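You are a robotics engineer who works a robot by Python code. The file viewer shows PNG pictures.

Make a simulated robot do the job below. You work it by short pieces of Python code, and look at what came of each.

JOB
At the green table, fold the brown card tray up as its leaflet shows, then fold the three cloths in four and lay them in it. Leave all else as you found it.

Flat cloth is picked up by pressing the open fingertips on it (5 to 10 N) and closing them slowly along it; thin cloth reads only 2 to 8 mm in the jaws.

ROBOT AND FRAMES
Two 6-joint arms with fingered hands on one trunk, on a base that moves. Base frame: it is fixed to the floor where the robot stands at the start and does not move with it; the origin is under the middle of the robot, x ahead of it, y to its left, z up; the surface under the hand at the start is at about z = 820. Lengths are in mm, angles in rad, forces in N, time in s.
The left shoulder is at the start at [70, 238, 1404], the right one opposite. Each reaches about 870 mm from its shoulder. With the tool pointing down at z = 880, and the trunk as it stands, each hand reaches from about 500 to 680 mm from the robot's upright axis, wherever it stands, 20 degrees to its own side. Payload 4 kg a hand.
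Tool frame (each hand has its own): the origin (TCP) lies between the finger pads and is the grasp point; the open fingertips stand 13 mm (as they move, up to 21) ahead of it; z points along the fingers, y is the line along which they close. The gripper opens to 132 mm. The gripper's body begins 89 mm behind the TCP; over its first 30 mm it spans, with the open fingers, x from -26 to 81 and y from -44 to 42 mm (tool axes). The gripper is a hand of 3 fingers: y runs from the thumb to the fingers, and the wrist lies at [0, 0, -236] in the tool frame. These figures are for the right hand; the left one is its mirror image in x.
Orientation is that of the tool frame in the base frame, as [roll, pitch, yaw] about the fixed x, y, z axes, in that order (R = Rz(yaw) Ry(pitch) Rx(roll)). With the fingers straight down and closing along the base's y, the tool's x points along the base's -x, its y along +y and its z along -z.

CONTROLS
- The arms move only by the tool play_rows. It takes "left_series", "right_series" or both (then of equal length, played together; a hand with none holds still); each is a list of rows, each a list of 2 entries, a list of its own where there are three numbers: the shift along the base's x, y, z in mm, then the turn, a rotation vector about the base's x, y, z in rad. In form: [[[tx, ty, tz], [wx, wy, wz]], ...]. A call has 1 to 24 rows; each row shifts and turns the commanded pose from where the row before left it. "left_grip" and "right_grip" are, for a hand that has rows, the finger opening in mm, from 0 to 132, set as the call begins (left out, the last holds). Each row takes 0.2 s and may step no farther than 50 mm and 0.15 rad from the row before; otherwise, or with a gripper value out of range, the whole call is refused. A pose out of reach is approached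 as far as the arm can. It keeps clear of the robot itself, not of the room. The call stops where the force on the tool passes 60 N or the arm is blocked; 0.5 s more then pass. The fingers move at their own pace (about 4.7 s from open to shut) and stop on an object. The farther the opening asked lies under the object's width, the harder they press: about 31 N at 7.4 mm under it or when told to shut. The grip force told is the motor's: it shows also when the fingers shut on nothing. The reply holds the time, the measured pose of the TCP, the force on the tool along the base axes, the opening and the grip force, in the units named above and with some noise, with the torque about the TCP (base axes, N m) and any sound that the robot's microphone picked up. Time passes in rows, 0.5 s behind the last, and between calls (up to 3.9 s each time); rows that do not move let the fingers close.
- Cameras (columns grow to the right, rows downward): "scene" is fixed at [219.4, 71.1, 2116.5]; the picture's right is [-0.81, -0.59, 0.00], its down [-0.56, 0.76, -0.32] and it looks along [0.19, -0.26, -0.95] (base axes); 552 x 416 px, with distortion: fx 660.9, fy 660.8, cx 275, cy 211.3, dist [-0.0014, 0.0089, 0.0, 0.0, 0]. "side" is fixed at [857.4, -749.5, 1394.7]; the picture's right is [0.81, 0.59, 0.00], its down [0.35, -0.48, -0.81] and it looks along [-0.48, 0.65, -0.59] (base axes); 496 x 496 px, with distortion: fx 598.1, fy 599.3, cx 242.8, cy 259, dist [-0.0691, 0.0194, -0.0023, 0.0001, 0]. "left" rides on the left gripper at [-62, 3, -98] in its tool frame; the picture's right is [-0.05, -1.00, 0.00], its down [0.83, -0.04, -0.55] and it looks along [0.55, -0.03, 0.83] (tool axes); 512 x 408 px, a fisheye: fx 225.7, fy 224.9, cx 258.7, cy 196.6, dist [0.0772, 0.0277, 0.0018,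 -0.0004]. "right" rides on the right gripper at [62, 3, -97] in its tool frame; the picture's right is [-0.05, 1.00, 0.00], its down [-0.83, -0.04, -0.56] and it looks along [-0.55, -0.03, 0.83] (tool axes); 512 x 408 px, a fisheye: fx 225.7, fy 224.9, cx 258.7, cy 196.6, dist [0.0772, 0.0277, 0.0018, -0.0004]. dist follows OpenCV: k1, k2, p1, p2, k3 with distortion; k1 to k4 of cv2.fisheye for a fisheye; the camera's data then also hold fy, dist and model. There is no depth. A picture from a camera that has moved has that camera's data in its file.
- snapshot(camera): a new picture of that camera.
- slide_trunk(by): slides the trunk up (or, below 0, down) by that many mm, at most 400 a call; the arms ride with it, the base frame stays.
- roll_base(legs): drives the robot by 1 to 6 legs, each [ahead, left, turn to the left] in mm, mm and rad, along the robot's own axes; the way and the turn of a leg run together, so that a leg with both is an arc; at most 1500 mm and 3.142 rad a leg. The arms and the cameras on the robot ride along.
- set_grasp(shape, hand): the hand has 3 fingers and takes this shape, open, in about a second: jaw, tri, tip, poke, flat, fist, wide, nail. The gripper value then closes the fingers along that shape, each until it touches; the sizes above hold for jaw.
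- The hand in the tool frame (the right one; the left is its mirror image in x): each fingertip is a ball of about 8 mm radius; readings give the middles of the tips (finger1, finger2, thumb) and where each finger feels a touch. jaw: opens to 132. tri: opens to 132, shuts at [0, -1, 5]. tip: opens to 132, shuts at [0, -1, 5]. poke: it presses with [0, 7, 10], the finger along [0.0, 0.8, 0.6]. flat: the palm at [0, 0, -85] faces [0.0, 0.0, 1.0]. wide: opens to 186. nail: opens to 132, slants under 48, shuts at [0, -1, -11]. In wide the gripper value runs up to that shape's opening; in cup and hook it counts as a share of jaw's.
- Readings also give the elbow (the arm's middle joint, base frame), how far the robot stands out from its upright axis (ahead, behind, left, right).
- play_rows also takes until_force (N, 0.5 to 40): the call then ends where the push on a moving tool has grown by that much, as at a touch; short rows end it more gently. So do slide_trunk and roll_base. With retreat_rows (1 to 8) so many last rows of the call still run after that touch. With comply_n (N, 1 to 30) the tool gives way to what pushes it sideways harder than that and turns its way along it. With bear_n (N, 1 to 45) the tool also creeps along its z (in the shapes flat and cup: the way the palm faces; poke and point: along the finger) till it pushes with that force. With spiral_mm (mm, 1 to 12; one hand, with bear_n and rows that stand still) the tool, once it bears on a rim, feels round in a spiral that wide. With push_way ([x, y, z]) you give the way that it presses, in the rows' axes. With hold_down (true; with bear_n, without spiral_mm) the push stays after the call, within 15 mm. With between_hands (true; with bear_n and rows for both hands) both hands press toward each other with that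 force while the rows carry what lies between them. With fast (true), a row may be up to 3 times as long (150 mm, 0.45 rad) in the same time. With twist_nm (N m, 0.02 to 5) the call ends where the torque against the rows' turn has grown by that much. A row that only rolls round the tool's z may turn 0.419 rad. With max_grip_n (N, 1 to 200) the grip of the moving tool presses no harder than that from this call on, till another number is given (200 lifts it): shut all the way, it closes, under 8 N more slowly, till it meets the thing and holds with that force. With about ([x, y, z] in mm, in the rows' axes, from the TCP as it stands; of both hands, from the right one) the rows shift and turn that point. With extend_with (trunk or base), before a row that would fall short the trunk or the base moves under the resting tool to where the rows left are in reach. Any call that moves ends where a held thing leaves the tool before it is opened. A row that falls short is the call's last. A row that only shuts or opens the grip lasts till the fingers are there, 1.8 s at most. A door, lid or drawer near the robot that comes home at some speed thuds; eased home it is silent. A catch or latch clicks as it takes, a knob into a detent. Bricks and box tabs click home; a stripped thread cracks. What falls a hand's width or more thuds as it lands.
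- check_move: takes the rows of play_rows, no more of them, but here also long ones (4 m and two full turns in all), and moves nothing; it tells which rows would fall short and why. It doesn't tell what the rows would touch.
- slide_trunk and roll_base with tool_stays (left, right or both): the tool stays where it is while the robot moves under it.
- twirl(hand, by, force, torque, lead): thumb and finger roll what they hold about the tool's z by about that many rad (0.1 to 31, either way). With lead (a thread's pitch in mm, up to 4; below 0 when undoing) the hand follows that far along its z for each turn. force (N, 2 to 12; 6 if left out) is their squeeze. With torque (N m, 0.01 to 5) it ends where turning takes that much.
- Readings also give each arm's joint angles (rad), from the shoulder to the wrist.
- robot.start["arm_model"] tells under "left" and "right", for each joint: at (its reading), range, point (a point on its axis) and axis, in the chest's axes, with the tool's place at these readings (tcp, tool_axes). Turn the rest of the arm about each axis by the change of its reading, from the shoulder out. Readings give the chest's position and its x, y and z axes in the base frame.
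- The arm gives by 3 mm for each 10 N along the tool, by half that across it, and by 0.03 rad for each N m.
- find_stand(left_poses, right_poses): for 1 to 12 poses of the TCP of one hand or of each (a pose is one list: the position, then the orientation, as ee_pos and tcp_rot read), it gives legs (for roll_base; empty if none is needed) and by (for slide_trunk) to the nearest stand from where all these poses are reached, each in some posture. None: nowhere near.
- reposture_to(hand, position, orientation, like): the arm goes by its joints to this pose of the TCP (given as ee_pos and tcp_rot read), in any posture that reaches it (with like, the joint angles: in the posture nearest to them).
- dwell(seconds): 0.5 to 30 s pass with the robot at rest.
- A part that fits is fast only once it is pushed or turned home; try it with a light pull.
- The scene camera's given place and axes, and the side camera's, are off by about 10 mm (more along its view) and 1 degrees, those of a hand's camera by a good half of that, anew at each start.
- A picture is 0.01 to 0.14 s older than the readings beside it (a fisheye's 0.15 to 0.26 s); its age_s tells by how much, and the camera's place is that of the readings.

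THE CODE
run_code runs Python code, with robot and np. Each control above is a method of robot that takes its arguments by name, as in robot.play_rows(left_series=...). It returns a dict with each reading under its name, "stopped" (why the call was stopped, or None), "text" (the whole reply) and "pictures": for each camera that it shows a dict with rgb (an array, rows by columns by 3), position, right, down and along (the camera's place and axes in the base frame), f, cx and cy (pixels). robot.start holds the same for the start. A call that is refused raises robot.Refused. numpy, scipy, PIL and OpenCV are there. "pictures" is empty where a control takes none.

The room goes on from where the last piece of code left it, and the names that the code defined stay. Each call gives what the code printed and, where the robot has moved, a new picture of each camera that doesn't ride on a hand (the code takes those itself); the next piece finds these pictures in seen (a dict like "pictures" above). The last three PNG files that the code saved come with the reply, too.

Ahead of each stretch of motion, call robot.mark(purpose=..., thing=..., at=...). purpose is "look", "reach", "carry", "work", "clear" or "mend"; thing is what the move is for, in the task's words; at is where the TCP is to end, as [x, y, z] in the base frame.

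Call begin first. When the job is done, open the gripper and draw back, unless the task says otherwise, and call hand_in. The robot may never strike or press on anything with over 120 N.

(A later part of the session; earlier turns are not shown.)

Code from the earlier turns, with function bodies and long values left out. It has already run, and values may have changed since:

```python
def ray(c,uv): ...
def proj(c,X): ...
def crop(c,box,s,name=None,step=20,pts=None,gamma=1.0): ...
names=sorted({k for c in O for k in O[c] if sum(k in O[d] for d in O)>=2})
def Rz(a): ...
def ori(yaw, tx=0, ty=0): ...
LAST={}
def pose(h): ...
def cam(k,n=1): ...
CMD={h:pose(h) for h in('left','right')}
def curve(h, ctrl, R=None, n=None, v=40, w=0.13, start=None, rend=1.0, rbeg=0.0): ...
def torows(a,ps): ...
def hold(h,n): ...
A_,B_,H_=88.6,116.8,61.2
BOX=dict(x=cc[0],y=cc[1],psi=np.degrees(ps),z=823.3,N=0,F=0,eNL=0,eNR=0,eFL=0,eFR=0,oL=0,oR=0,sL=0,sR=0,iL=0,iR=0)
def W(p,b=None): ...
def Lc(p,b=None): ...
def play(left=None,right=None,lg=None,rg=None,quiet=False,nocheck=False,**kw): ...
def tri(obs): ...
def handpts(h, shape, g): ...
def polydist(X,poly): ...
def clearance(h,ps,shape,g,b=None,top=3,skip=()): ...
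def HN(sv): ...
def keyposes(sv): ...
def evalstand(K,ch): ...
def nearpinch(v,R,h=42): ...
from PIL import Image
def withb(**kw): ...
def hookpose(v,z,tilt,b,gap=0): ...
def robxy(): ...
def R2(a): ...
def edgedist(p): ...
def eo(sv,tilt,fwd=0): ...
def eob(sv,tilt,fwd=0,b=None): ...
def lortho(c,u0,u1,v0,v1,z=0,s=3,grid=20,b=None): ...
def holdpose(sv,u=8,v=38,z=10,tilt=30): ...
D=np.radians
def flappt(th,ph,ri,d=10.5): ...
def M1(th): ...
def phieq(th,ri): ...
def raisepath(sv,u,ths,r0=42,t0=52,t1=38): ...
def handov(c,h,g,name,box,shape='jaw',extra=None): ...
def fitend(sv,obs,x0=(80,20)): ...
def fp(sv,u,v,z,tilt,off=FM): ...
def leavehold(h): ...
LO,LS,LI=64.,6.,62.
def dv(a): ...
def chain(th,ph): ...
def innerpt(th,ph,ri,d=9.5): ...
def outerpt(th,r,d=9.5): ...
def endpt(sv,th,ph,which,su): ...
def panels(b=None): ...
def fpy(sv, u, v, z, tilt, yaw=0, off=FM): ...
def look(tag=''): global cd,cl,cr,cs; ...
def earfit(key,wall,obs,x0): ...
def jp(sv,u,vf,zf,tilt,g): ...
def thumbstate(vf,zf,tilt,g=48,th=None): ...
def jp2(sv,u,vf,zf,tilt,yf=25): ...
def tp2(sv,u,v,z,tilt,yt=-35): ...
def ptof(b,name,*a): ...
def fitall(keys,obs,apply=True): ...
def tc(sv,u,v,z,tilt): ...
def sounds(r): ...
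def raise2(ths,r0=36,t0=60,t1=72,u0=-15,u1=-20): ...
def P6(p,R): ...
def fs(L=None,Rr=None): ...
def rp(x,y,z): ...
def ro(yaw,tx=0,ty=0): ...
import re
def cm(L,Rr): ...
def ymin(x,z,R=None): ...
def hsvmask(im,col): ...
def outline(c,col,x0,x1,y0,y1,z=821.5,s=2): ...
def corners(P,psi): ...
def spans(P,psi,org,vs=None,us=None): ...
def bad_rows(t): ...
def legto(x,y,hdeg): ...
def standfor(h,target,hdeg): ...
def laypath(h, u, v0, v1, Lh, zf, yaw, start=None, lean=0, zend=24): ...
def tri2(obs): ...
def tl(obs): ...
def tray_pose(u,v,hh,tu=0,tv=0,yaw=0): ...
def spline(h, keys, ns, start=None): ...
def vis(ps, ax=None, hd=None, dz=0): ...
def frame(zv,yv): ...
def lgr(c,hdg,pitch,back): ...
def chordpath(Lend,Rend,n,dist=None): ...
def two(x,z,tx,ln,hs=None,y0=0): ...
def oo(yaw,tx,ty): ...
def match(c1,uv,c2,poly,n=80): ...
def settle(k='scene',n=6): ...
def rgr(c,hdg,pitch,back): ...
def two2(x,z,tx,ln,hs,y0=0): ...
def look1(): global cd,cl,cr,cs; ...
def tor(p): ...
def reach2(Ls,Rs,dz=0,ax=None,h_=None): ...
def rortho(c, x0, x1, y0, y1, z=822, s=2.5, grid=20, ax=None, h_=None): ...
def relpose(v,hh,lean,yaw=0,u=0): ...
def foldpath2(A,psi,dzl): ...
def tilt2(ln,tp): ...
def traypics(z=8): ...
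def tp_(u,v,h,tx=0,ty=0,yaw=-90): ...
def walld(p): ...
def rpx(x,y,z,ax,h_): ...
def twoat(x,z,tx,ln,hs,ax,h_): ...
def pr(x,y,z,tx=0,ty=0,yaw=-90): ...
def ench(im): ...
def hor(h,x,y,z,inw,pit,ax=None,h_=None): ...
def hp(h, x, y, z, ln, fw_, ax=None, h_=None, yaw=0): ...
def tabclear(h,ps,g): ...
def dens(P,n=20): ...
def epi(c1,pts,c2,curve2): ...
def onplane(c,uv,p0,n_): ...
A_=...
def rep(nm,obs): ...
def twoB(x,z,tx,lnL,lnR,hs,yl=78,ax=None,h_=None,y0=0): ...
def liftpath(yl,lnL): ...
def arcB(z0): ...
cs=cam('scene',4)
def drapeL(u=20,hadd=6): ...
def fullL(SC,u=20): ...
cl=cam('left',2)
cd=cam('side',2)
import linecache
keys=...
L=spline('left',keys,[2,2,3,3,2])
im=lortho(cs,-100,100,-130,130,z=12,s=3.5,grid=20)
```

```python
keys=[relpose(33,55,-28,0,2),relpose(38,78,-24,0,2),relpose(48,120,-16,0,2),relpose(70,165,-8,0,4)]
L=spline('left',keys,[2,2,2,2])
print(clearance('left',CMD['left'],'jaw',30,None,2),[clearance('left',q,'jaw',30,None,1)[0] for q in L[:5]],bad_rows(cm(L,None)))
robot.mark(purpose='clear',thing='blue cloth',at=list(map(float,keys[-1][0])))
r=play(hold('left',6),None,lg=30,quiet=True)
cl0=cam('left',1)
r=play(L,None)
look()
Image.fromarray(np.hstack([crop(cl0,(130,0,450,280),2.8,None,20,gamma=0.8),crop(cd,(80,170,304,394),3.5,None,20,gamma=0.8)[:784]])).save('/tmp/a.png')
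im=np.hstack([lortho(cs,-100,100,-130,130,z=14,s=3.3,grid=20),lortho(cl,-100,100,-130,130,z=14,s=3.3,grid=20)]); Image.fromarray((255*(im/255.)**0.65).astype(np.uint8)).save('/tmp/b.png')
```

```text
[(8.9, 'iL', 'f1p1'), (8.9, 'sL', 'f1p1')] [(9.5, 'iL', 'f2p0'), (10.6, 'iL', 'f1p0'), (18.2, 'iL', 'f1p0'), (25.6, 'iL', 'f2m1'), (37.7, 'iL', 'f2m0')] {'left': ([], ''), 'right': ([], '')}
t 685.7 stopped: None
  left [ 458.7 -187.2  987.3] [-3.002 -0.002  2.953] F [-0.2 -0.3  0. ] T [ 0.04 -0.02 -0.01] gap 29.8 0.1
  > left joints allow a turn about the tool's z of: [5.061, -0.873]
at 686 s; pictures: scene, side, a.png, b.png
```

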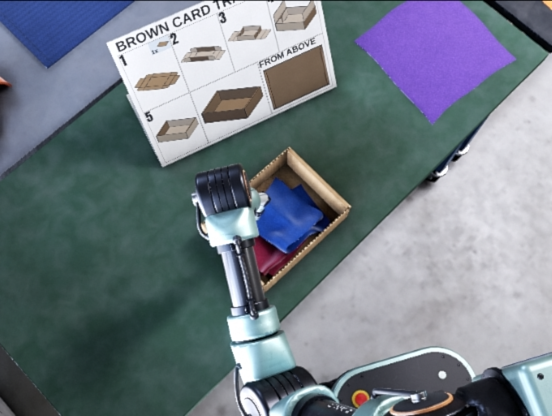

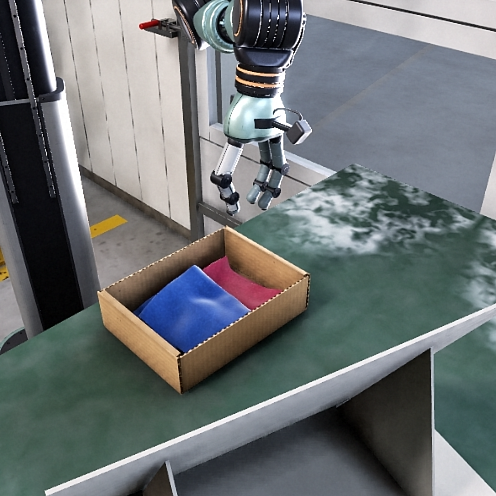

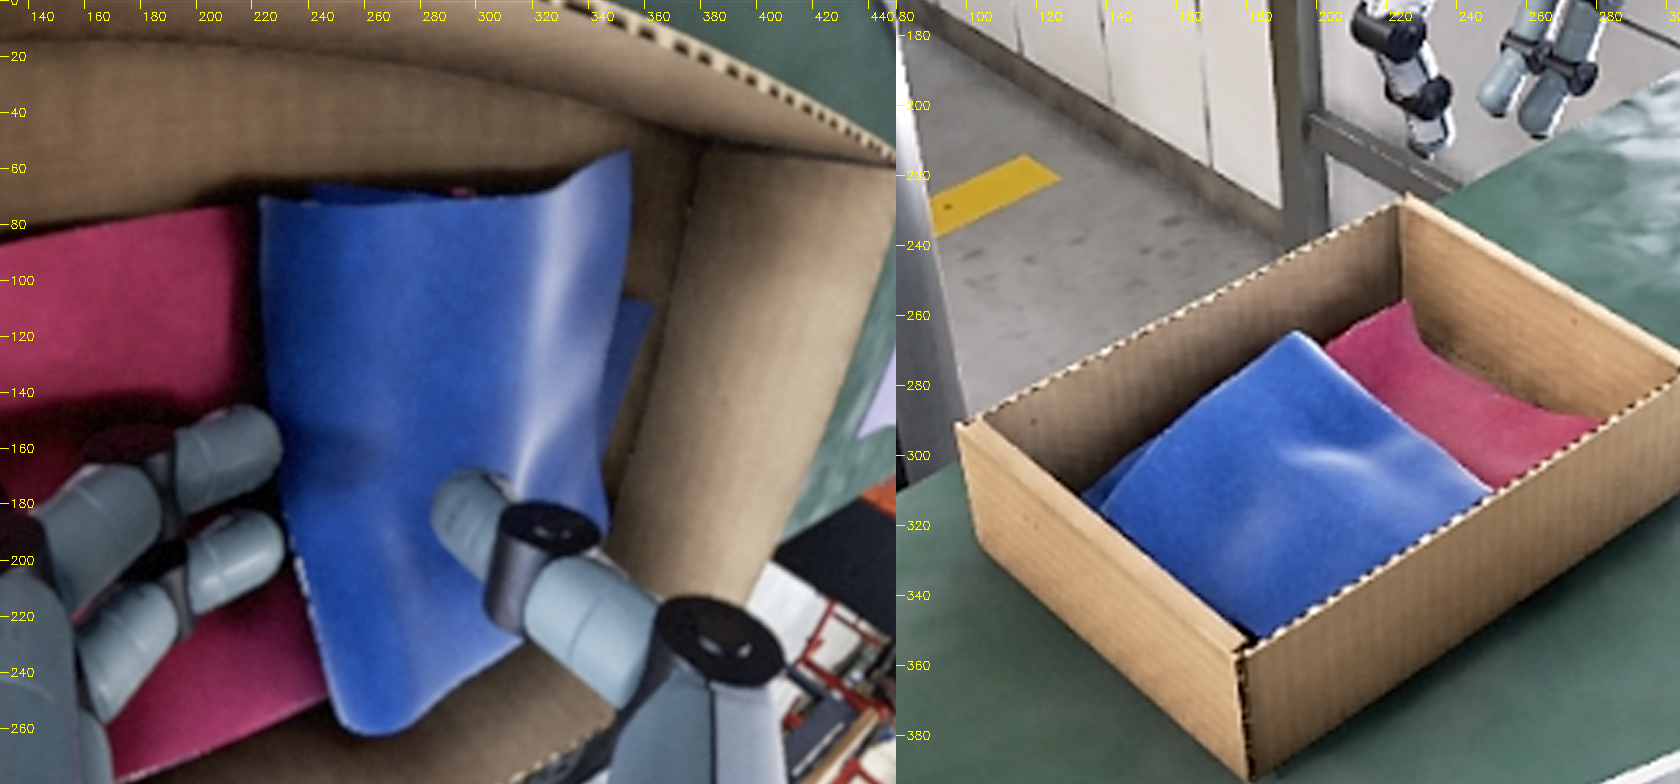

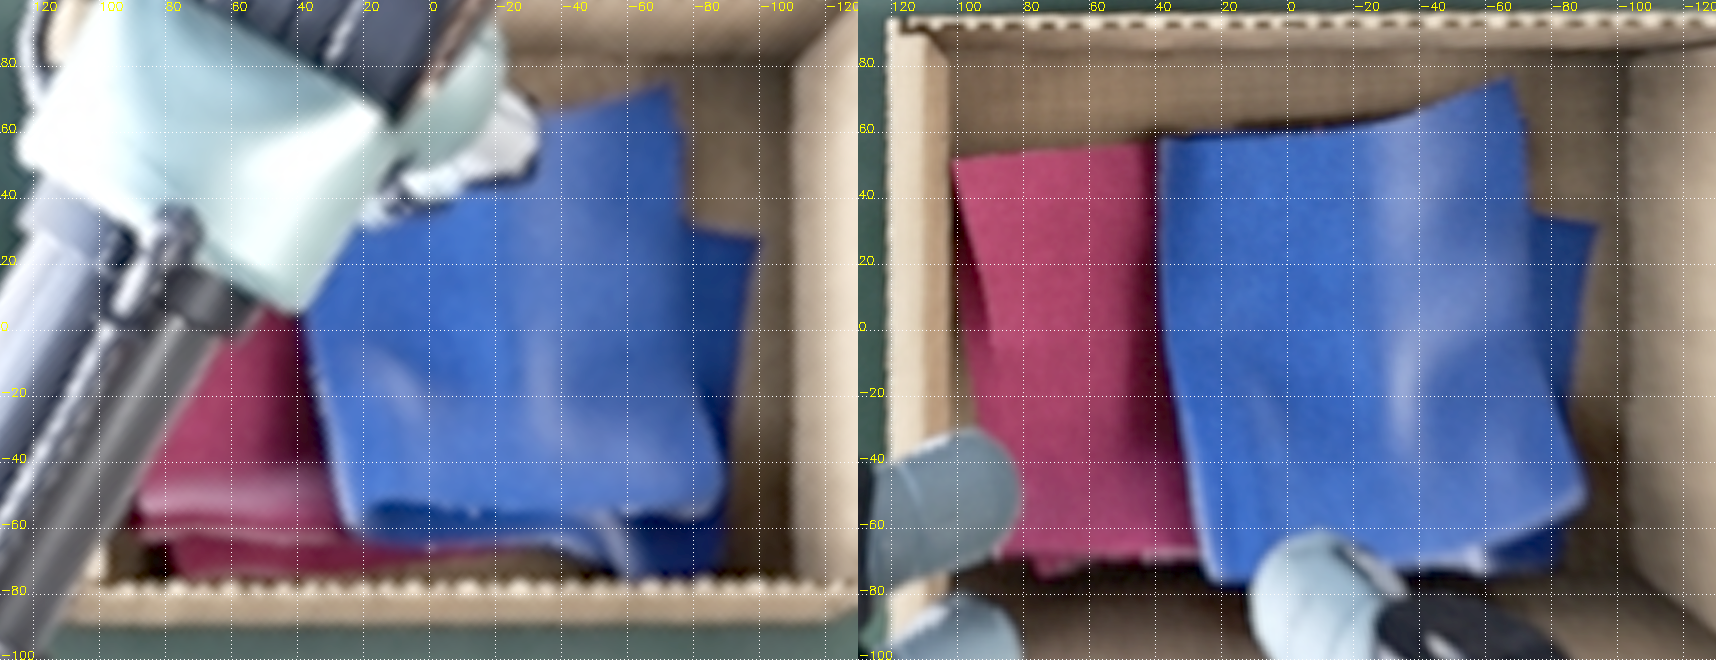

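```python
import types
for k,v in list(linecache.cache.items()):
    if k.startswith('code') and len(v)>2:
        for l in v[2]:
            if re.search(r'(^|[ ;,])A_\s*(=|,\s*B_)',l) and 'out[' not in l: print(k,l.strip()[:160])
used={}
for nm,f in list(globals().items()):
    if isinstance(f,types.FunctionType) and f.__code__.co_filename.startswith('code'):
        def names(co):
            s=set(co.co_names)
            for c in co.co_consts:
                if isinstance(c,types.CodeType): s|=names(c)
            return s
        for g_ in names(f.__code__):
            if g_ in globals() and not callable(globals()[g_]) and not isinstance(globals()[g_],types.ModuleType): used.setdefault(g_,[]).append(nm)
print({k:v[:4] for k,v in used.items()})
```

```text
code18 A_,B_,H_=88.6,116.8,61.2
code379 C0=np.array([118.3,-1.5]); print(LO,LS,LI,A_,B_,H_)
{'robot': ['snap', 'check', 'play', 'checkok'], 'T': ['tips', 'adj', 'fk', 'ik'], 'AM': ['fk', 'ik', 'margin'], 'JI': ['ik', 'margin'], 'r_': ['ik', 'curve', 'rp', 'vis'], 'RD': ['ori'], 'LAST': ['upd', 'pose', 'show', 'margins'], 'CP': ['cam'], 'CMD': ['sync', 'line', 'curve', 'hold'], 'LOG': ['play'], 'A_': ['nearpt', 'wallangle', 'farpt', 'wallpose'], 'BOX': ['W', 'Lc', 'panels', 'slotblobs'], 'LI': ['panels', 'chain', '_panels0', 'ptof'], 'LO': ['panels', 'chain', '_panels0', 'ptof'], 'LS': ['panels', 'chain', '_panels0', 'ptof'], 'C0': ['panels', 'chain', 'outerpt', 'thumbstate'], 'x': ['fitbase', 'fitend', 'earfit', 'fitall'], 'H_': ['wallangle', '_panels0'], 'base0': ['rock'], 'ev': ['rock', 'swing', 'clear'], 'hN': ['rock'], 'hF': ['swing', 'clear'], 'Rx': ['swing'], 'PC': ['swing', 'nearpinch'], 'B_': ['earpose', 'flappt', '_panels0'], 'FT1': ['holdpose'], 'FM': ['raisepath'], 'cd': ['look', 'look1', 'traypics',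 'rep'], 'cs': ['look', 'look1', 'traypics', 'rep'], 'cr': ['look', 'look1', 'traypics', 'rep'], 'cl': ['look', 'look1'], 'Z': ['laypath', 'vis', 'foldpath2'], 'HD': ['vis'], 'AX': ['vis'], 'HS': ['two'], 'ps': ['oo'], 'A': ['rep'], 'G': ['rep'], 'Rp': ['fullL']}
at 686 s; pictures: none, as the robot has not moved
```

```python
A_=88.6
cs=cam('scene',4); cd=cam('side',4); cl=cam('left',4)
Image.fromarray(np.hstack([crop(cs,(250,170,345,265),8,None,10,gamma=0.55),crop(cd,(115,245,240,340),8,None,10,gamma=0.55)])).save('/tmp/a.png')
pk=[Lc(x) for x in ()]
c_=proj(cl,np.array([W([-60,-60,20]),W([0,-30,20])])); print(c_)
crop(cl,(250,110,390,250),6,'/tmp/b.png',10,gamma=0.6)
for u_,h_,tx,g in [(-42,27,0,26),(-42,27,-8,26),(-42,25,-14,26),(-40,27,0,24),(-44,26,-10,28)]:
    q=tp_(u_,-62,h_,tx,0); Pn,Rr_,nm=handpts('left','jaw',g); Xs=Lc(q[0]+Pn@q[1].T)
    print(u_,h_,tx,g,clearance('left',q,'jaw',g,None,3),Xs[nm.index('thd0')].round(),Xs[nm.index('f1d0')].round(),bad_rows(cm([tp_(u_,-62,100,tx,0),q],None))['left'])
```

```text
[[336.559 167.468]
 [324.348 122.879]]
-42 27 0 26 [(-1.5, 'N', 'thm3'), (12.5, 'base', 'f1d0'), (17.3, 'table', 'f1d0')] [-63. -62.  22.] [-21. -74.  22.] ([], '')
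-42 27 -8 26 [(4.7, 'N', 'thm2'), (9.6, 'base', 'f1d0'), (14.4, 'table', 'f1d0')] [-63. -62.  25.] [-22. -74.  19.] ([], '')
-42 25 -14 26 [(5.6, 'base', 'f1d0'), (8.1, 'N', 'thm0'), (10.4, 'table', 'f1d0')] [-64. -62.  25.] [-23. -74.  15.] ([], '')
-40 27 0 24 [(1.1, 'N', 'thm3'), (12.5, 'base', 'f1d0'), (17.3, 'table', 'f1d0')] [-60. -62.  22.] [-20. -74.  22.] ([], '')
-44 26 -10 28 [(3.2, 'N', 'thm2'), (7.8, 'base', 'f1d0'), (12.6, 'table', 'f1d0')] [-67. -62.  25.] [-23. -74.  17.] ([], '')
at 686 s; pictures: scene, side, a.png, b.png
```

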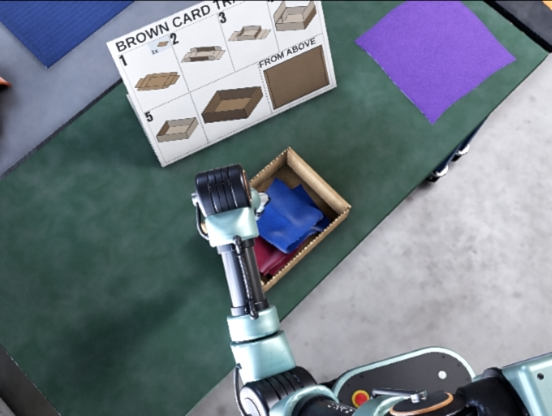

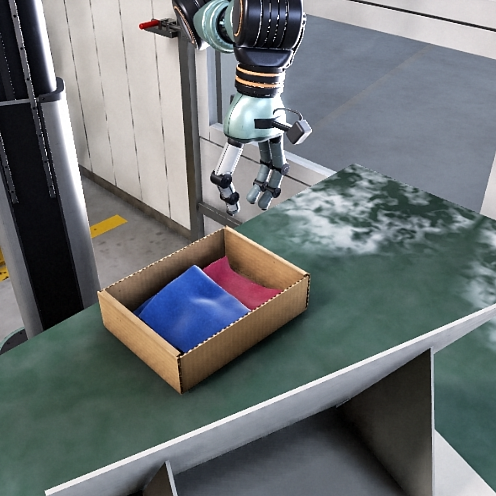

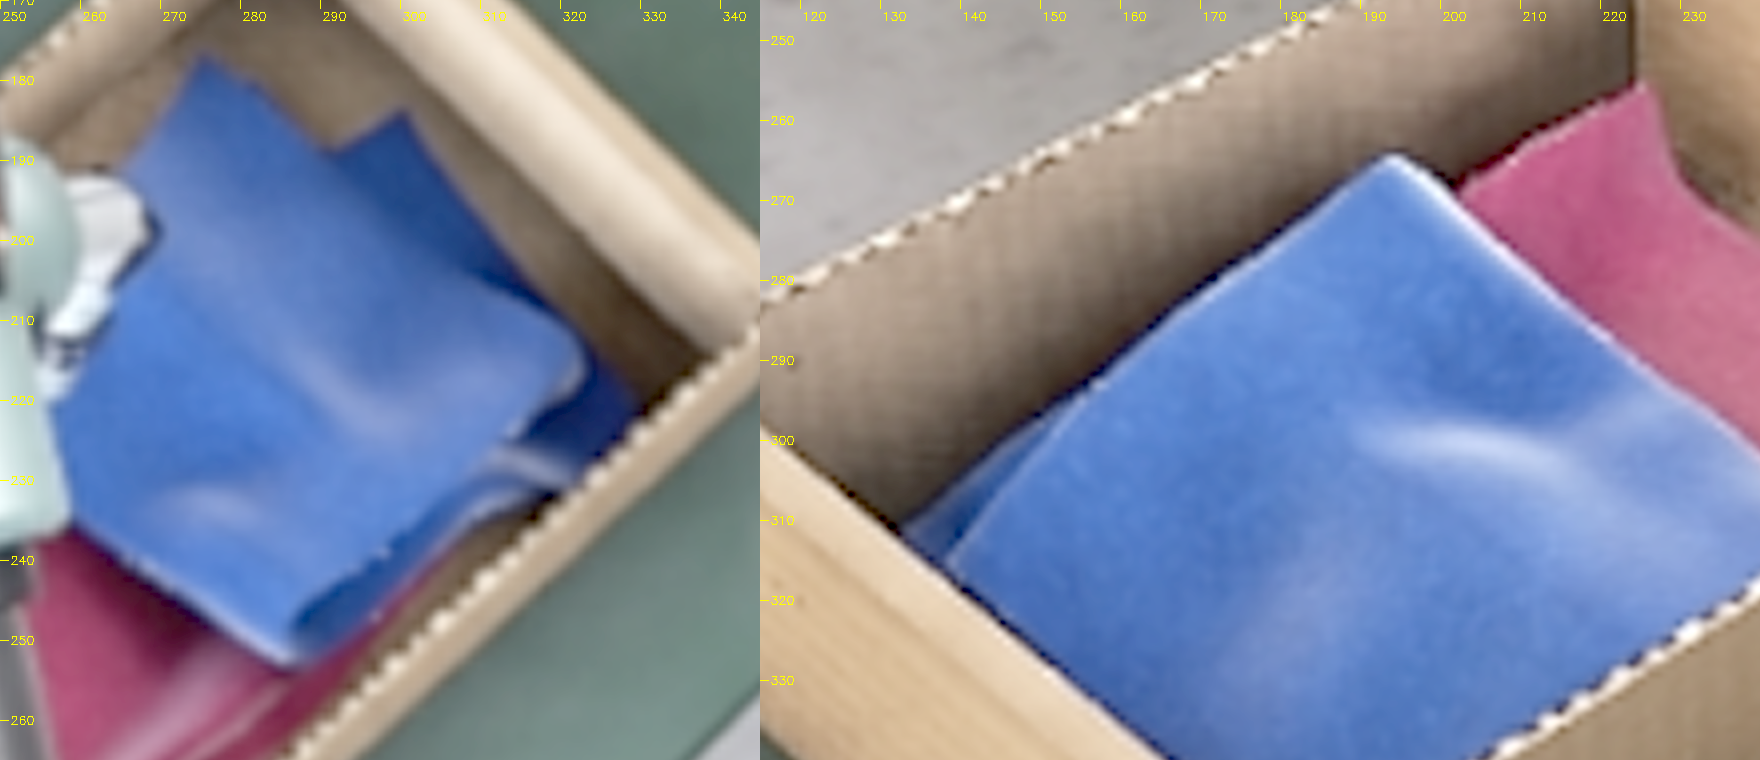

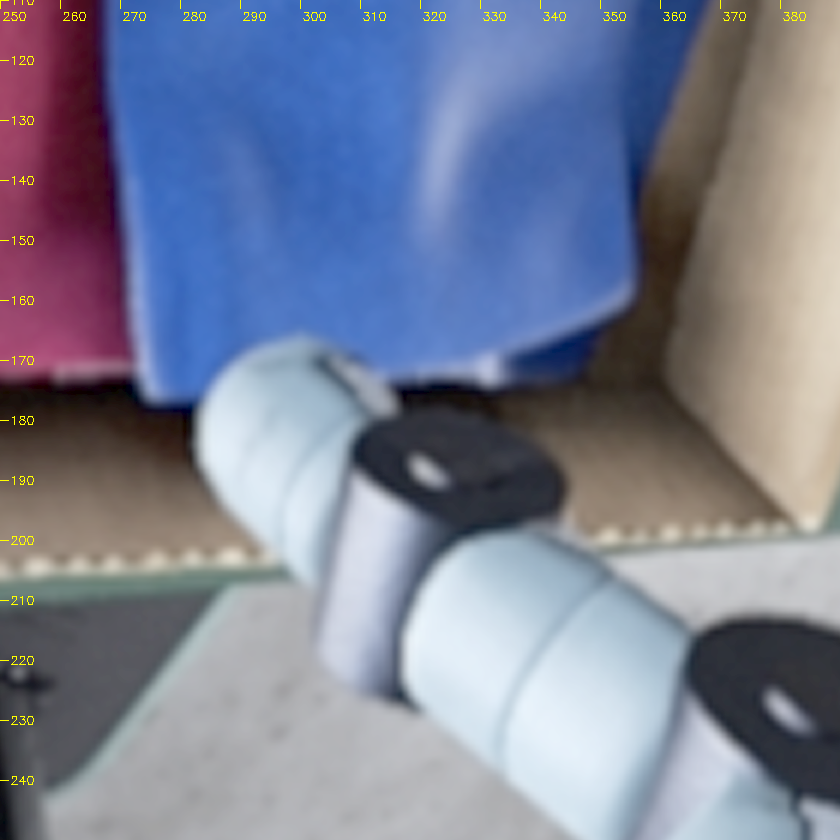

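```python
Pn,Rr_,nm=handpts('left','jaw',30); th=Pn[nm.index('thd0')]; print(th,LAST['left_fingertips'])
th=np.array(LAST['left_fingertips'][2])
def thumbpose(u_,v_,h_,tx,ty,yaw):
    R=Rz(D(BOX['psi']))@ori(yaw,tx,ty); return (W([u_,v_,h_])-R@th,R)
for tx,ty,yaw in [(20,-8,-78),(20,-5,-70),(18,-10,-80),(22,-6,-65)]:
    a_=thumbpose(-2,-85,10,tx,ty,yaw); b_=thumbpose(25,-85,10,tx,ty,yaw)
    Xs=Lc(a_[0]+Pn@a_[1].T)
    print(tx,ty,yaw,Xs[nm.index('f1d0')].round(),Xs[nm.index('f2d0')].round(),clearance('left',a_,'jaw',30,None,4)[1:],clearance('left',b_,'jaw',30,None,4)[1:],bad_rows(cm([thumbpose(-2,-70,110,tx,ty,yaw),thumbpose(-2,-85,40,tx,ty,yaw),a_,b_],None))['left'])
```

```text
[  0. -23.   5.] [[-12.6, 23.1, 5.7], [12.0, 23.3, 4.4], [-0.5, -24.1, 4.5]]
20 -8 -78 [ 44. -85.  26.] [ 40. -62.  21.] [(5.1, 'table', 'thd0'), (15.8, 'iR', 'thm0'), (18.7, 'sR', 'thp1')] [(4.0, 'F', 'f1m0'), (5.1, 'table', 'thd0'), (15.8, 'iR', 'thm0')] ([], '')
20 -5 -70 [ 44. -79.  26.] [ 36. -57.  21.] [(5.1, 'table', 'thd0'), (12.1, 'iR', 'thp0'), (13.8, 'sR', 'thp1')] [(4.6, 'F', 'f1m0'), (5.1, 'table', 'thd0'), (12.1, 'iR', 'thp0')] ([], '')
18 -10 -80 [ 44. -87.  25.] [ 41. -64.  20.] [(5.0, 'table', 'thd0'), (15.9, 'iR', 'f1d0'), (19.4, 'eFR', 'f1d0')] [(2.6, 'F', 'f1m0'), (5.0, 'table', 'thd0'), (15.9, 'iR', 'f1d0')] ([], '')
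22 -6 -65 [ 42. -75.  26.] [ 33. -53.  20.] [(5.0, 'table', 'thd0'), (11.3, 'iR', 'thp0'), (13.4, 'sR', 'thp1')] [(5.0, 'table', 'thd0'), (6.9, 'F', 'f1m0'), (11.3, 'iR', 'thp0')] ([], '')
at 686 s; pictures: scene, side
```

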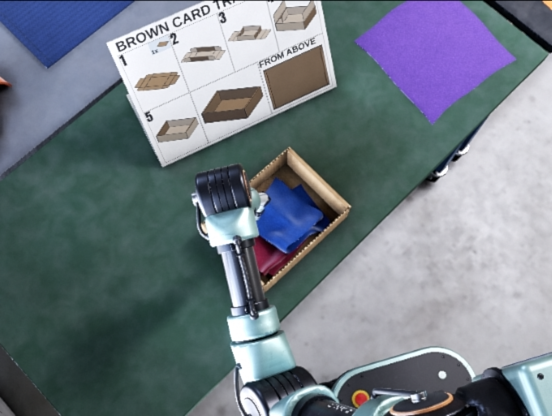

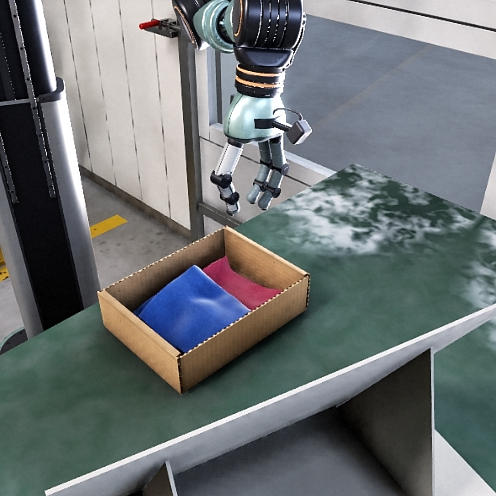

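```python
TP=(26,-4,-78)
hov=thumbpose(3,-85,32,*TP)
L=curve('left',[thumbpose(5,-60,170,*TP)[0],thumbpose(3,-85,110,*TP)[0],hov[0]],hov[1],n=14,rend=0.75)
print(bad_rows(cm(L,None)),min(clearance('left',q,'jaw',30,None,1)[0] for q in L),max(np.linalg.norm(r_[1]) for r_ in torows(CMD['left'],L)),clearance('left',thumbpose(28,-85,10,*TP),'jaw',30,None,4))
robot.mark(purpose='mend',thing='blue cloth',at=list(map(float,thumbpose(28,-85,10,*TP)[0])))
r=play(L,None)
cl=cam('left',3)
im=lortho(cl,-100,100,-130,60,z=3,s=4,grid=10)
Image.fromarray(np.hstack([(255*(im/255.)**0.65).astype(np.uint8),crop(cl,(100,40,400,307),3,None,20,gamma=0.7)[:im.shape[0]]])).save('/tmp/a.png')
```

```text
{'left': ([], ''), 'right': ([], '')} (14.3, 'iR', 'thp0') 0.1385493012171127 [(0.4, 'base', 'thd0'), (5.2, 'table', 'thd0'), (5.8, 'F', 'f1m0'), (13.7, 'iR', 'thp0')]
t 689.6 stopped: None
  left [ 448.5 -336.5  867.9] [2.712 0.154 1.562] F [-0.5 -0.1  0. ] T [ 0.02 -0.06  0.02] gap 29.8 0.1
  > left joints allow a turn about the tool's z of: [3.665, -2.094]
at 690 s; pictures: scene, side, a.png
```

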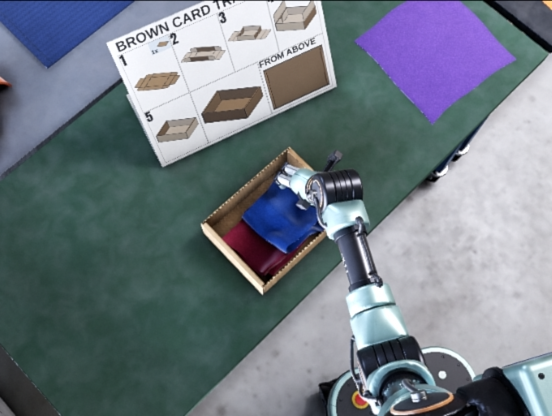

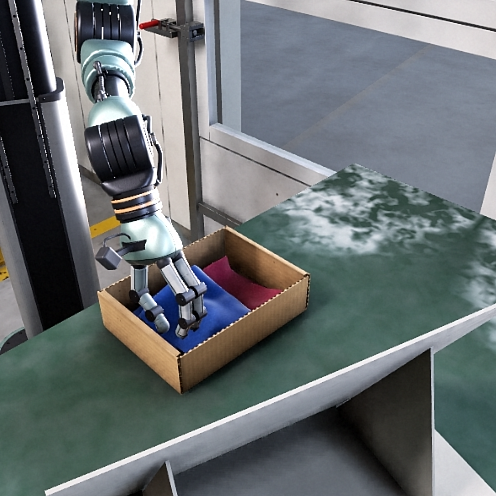

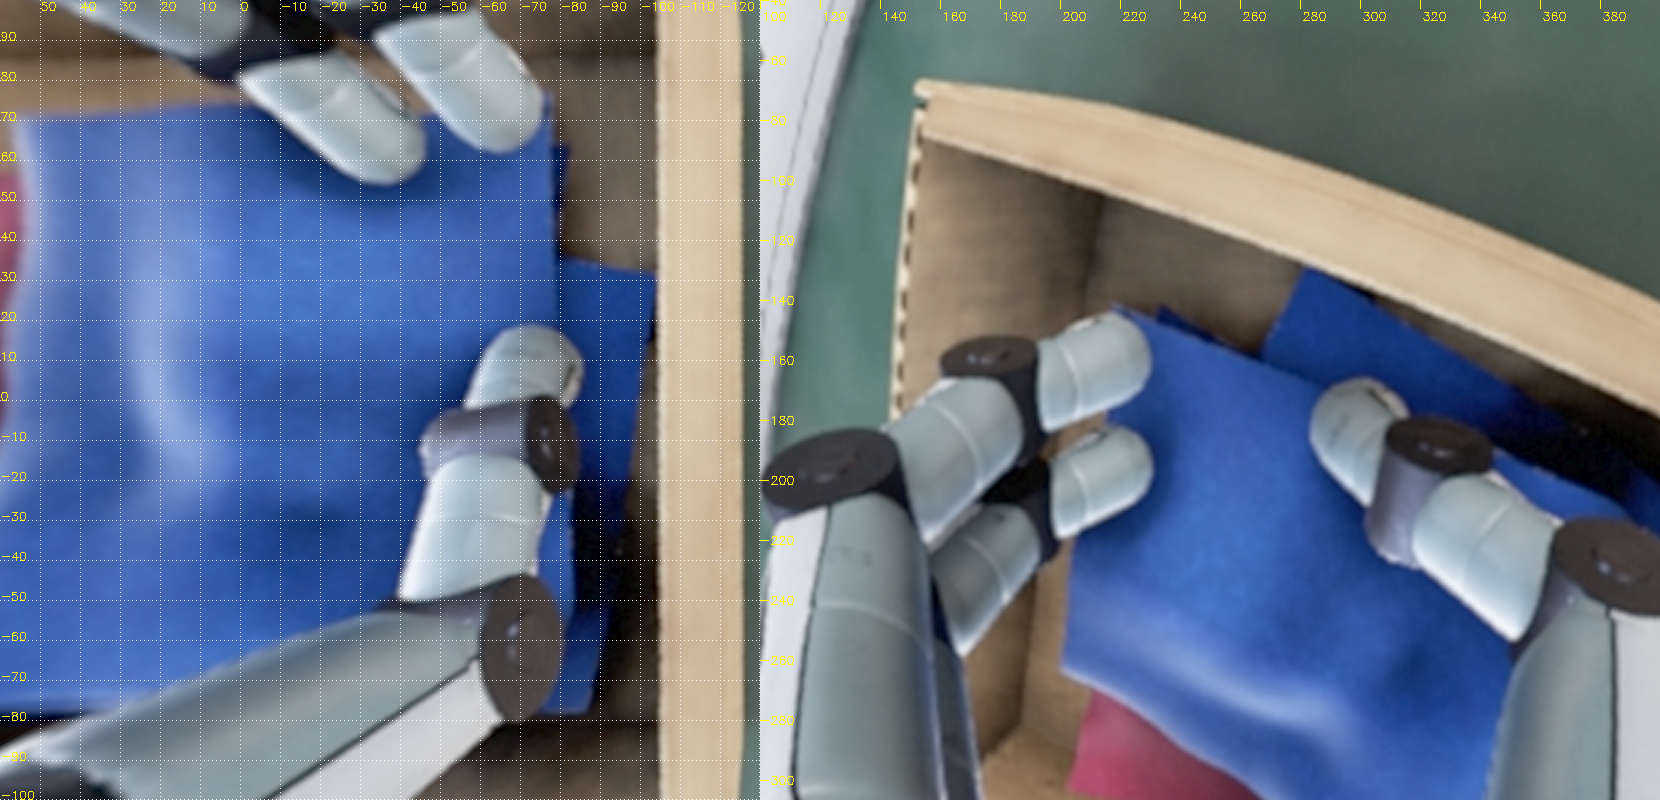

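```python
a_=thumbpose(5,-91,12,*TP); b_=thumbpose(29,-90,12,*TP)
print(clearance('left',a_,'jaw',30,None,4),clearance('left',b_,'jaw',30,None,4))
r=play(spline('left',[thumbpose(4,-90,24,*TP),a_],[1,2]),None,quiet=True); print(LAST['left_contact_force'])
r=play(hold('left',2),None,bear_n=2.5,push_way=[0,0,-1])
q=CMD['left']; d_=b_[0]-a_[0]
r=play([(q[0]+d_*i/6,q[1]) for i in range(1,7)],None,bear_n=2.5,push_way=[0,0,-1])
cl=cam('left',2)
im=lortho(cl,-100,100,-130,60,z=3,s=4,grid=10)
Image.fromarray(np.hstack([(255*(im/255.)**0.65).astype(np.uint8),crop(cl,(100,40,400,307),3,None,20,gamma=0.7)[:im.shape[0]]])).save('/tmp/a.png')
print(Lc(pose('left')[0]+pose('left')[1]@th))
```

```text
[(2.4, 'base', 'thd0'), (7.2, 'table', 'thd0'), (7.7, 'iR', 'thp0'), (9.4, 'sR', 'thp1')] [(2.4, 'base', 'thd0'), (4.9, 'F', 'f1m0'), (7.2, 'table', 'thd0'), (8.7, 'iR', 'thp0')]
[-0.4, -0.3, 0.1]
t 691.4 stopped: None
  left [ 449.8 -343.2  847. ] [2.712 0.154 1.564] F [-0.3 -0.3  1.8] T [0.04 0.01 0.02] gap 30.2 0.0
  > left_touch: [-, -, [4.9, -25.7, 14.1]]
  > left joints allow a turn about the tool's z of: [3.84, -2.094]
t 693.0 stopped: None
  left [ 472.8 -346.4  848.1] [2.716 0.154 1.564] F [-1.5 -0.3  2.3] T [0.04 0.03 0.02] gap 30.9 0.1
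  > left_touch: [-, -, [4.7, -27.4, 14.1]]
  > left joints allow a turn about the tool's z of: [3.84, -2.094]
[ 28.025 -90.268  10.994]
at 693 s; pictures: scene, side, a.png
```

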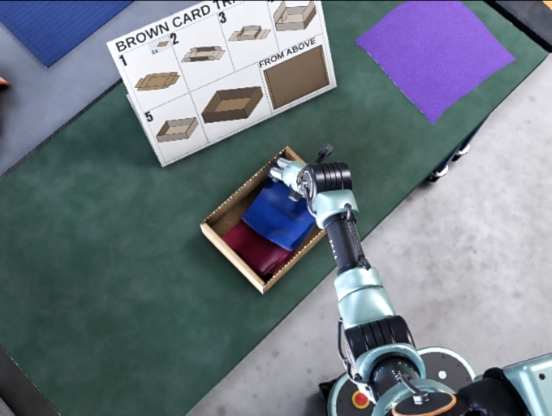

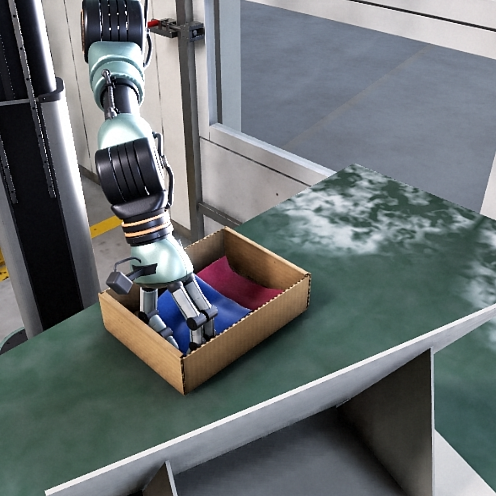

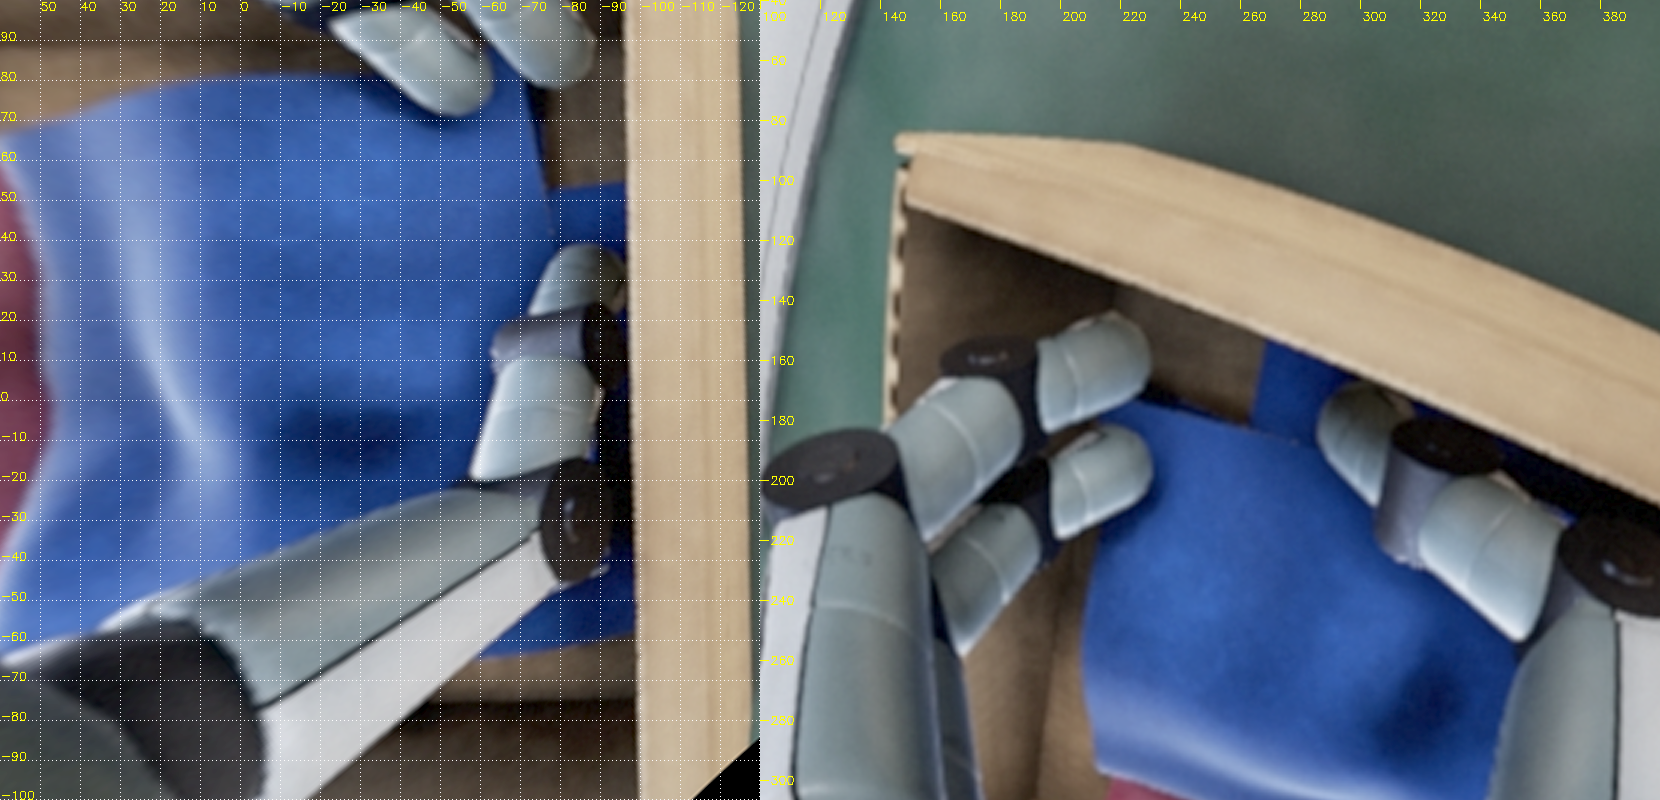

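```python
keys=[thumbpose(27,-88,35,*TP),thumbpose(15,-78,90,22,-6,-78),thumbpose(-30,-50,175,15,-10,-85)]
L=spline('left',keys,[2,2,3])
robot.mark(purpose='clear',thing='blue cloth',at=list(map(float,keys[-1][0])))
r=play(L,None)
cs=cam('scene',3); cd=cam('side',3); cl=cam('left',3)
im=np.hstack([lortho(cs,-100,100,-130,130,z=8,s=3.3,grid=20),lortho(cl,-100,100,-130,130,z=8,s=3.3,grid=20)]); Image.fromarray((255*(im/255.)**0.65).astype(np.uint8)).save('/tmp/a.png')
crop(cd,(80,210,320,400),4,'/tmp/b.png',20,gamma=0.7)
```

```text
t 694.9 stopped: None
  left [ 426.2 -298.9 1008.9] [2.895 0.195 1.447] F [-0.4 -0.2 -0.2] T [ 0.02 -0.05  0.01] gap 30.1 0.0
  > left joints allow a turn about the tool's z of: [3.491, -2.443]
at 695 s; pictures: scene, side, a.png, b.png
```

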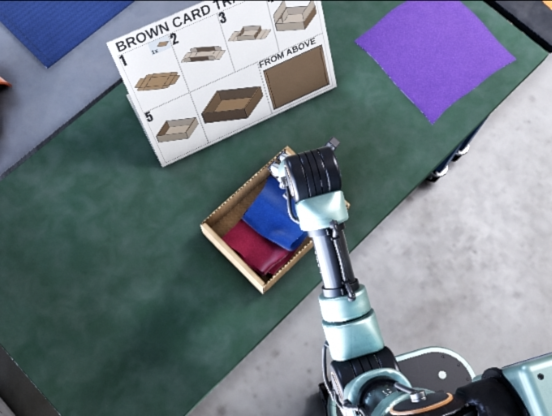

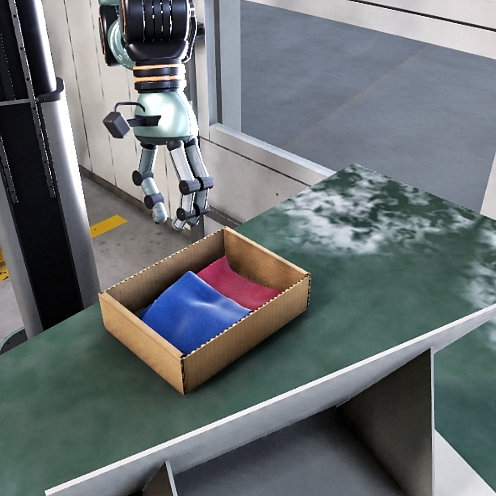

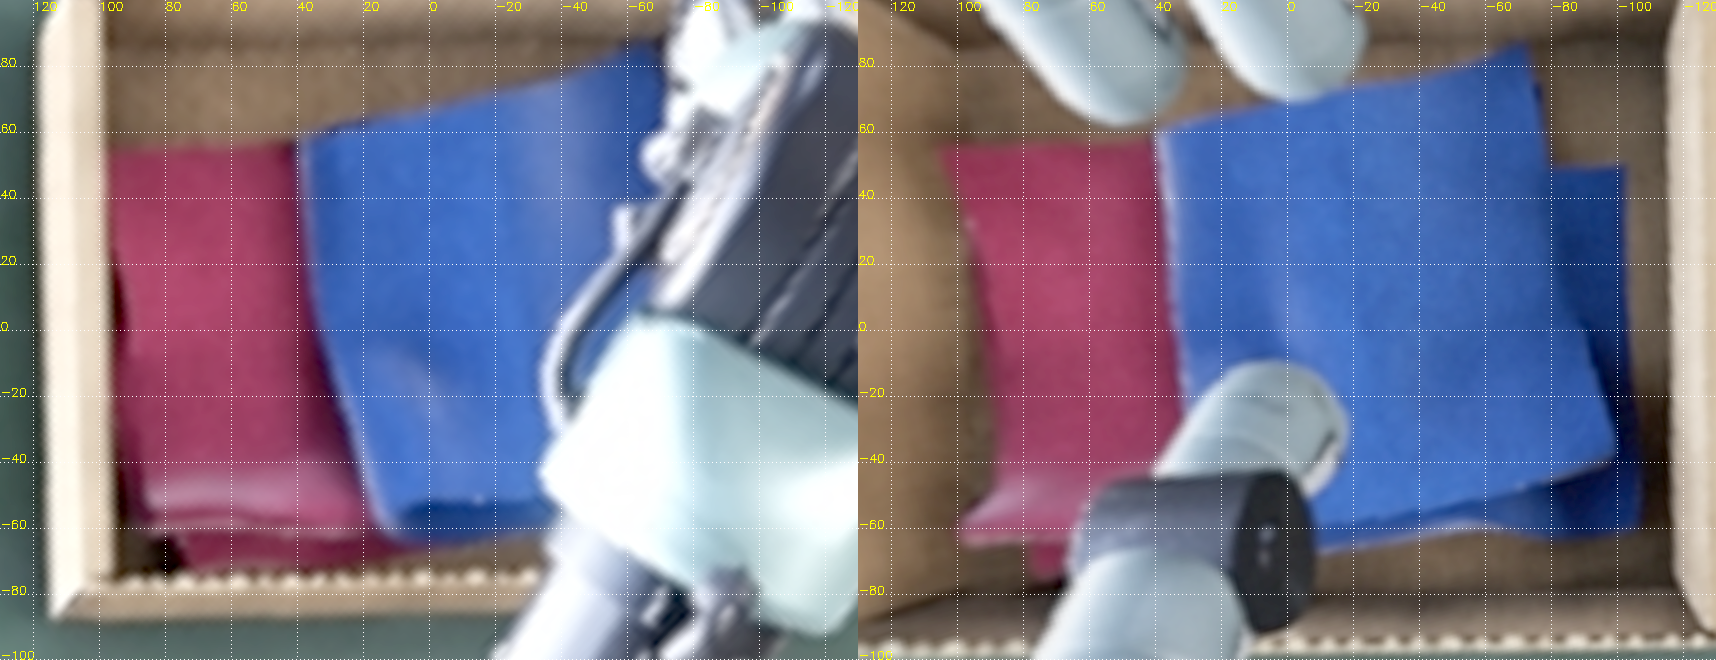

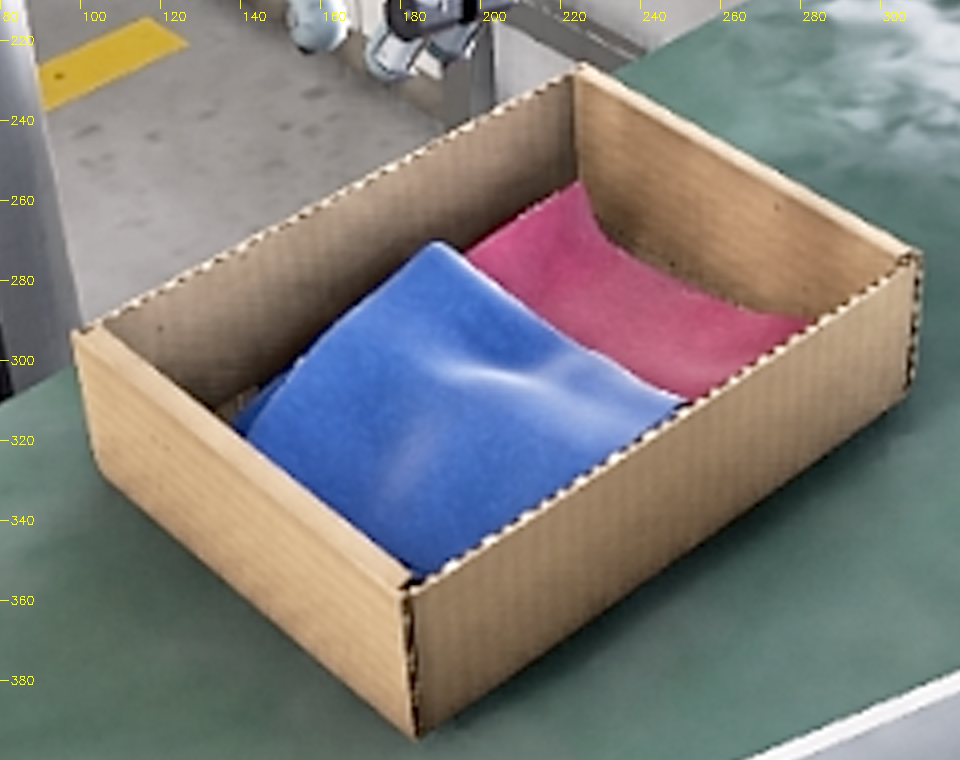

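```python
Image.fromarray(np.hstack([crop(cl,(200,80,380,240),5,None,10,gamma=0.6),crop(cd,(125,255,225,355),8,None,10,gamma=0.55)])).save('/tmp/a.png')
pts=[proj(cl,W([a_,b_,8])[None])[0] for a_,b_ in [(-38,-99),(-43,-88),(-47,-70),(-51,-50),(-56,-25)]]
print(np.round(pts))
def epiT(c1,pts,c2,curve2):
    C2=dens(curve2); d2=ray(c2,C2)
    for uv in pts:
        d1=ray(c1,[uv])[0]; b=c2['position']-c1['position']; n_=np.cross(d1,d2); e=(n_@b)/np.linalg.norm(n_,axis=1)
        i=int(np.argmin(abs(e))); print(Lc(tri([(c1,uv),(c2,C2[i])])).round(),round(float(e[i]),1),C2[i].round())
epiT(cl,pts,cd,[(136,331),(142,321),(150,306),(160,292),(175,281),(188,271)])
```

```text
[[324. 105.]
 [326. 115.]
 [326. 130.]
 [325. 146.]
 [324. 166.]]
[-38. -99.  10.] -0.0 [138. 328.]
[-43. -88.  13.] 0.1 [142. 321.]
[-46. -71.  26.] -0.3 [149. 308.]
[-48. -54.  37.] 0.2 [158. 296.]
[-53. -32.  39.] -0.4 [168. 286.]
at 695 s; pictures: a.png
```

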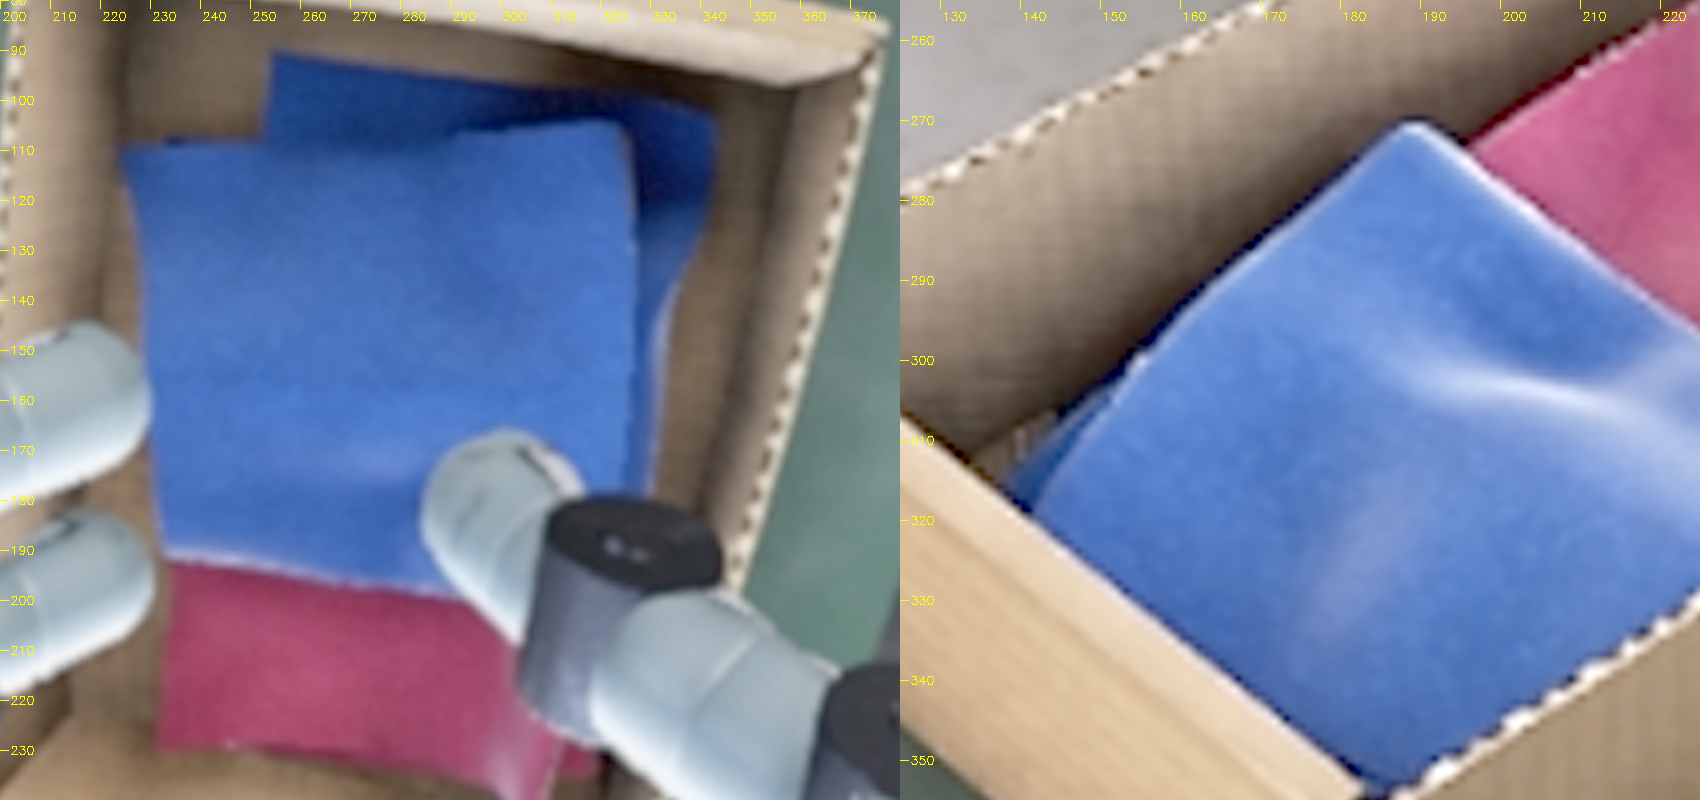

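```python
cs=cam('scene',2)
BOX2=dict(BOX); BOX2['x']+=2.2; BOX2['y']+=-0.3; BOX2['psi']+=0.7
im=cs['rgb'].copy()
pn=panels(BOX2); rim=np.array([pn['N'][1],pn['N'][2],pn['F'][2],pn['F'][1]])
Image.fromarray(np.hstack([crop(cs,(190,130,370,310),4,None,0,pts=proj(cs,rim)),crop(cd,(80,190,320,430),3,None,0,pts=proj(cd,rim))])).save('/tmp/a.png')
for u_,h_,tx,g in [(-35,24,0,32),(-35,25,-3,32),(-38,25,-4,3),(-51,36,-10,3),(-51,36,-10,18),(-50,38,-12,18)]:
    q=tp_(u_,-70,h_,tx,0); Pn,Rr_,nm=handpts('left','jaw',g); Xs=Lc(q[0]+Pn@q[1].T)
    print(u_,h_,tx,g,clearance('left',q,'jaw',g,BOX2,3),Xs[nm.index('thd0')].round(),Xs[nm.index('f1d0')].round(),bad_rows(cm([tp_(u_,-62,100,tx,0),q],None))['left'])
```

```text
-35 24 0 32 [(-0.2, 'N', 'thp0'), (9.5, 'base', 'f1d0'), (14.3, 'table', 'f1d0')] [-59. -70.  19.] [-11. -82.  19.] ([], '')
-35 25 -3 32 [(2.5, 'N', 'thm3'), (9.3, 'base', 'f1d0'), (14.1, 'table', 'f1d0')] [-59. -70.  21.] [-11. -82.  19.] ([], '')
-38 25 -4 3 [(9.8, 'base', 'f1d0'), (10.6, 'N', 'thp0'), (14.6, 'table', 'f1d0')] [-48. -70.  21.] [-29. -82.  19.] ([], '')
-51 36 -10 3 [(3.8, 'N', 'thm1'), (18.4, 'iR', 'f1m2'), (18.6, 'sR', 'f1m3')] [-61. -70.  33.] [-43. -82.  29.] ([], '')
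-51 36 -10 18 [(-2.1, 'N', 'thm1'), (18.4, 'iR', 'f1m2'), (18.5, 'sR', 'f1m3')] [-69. -70.  34.] [-35. -82.  28.] ([], '')
-50 38 -12 18 [(0.0, 'N', 'thm0'), (18.3, 'iR', 'f1m2'), (18.5, 'sR', 'f1m2')] [-68. -70.  37.] [-34. -82.  30.] ([], '')
at 695 s; pictures: scene, side, a.png
```

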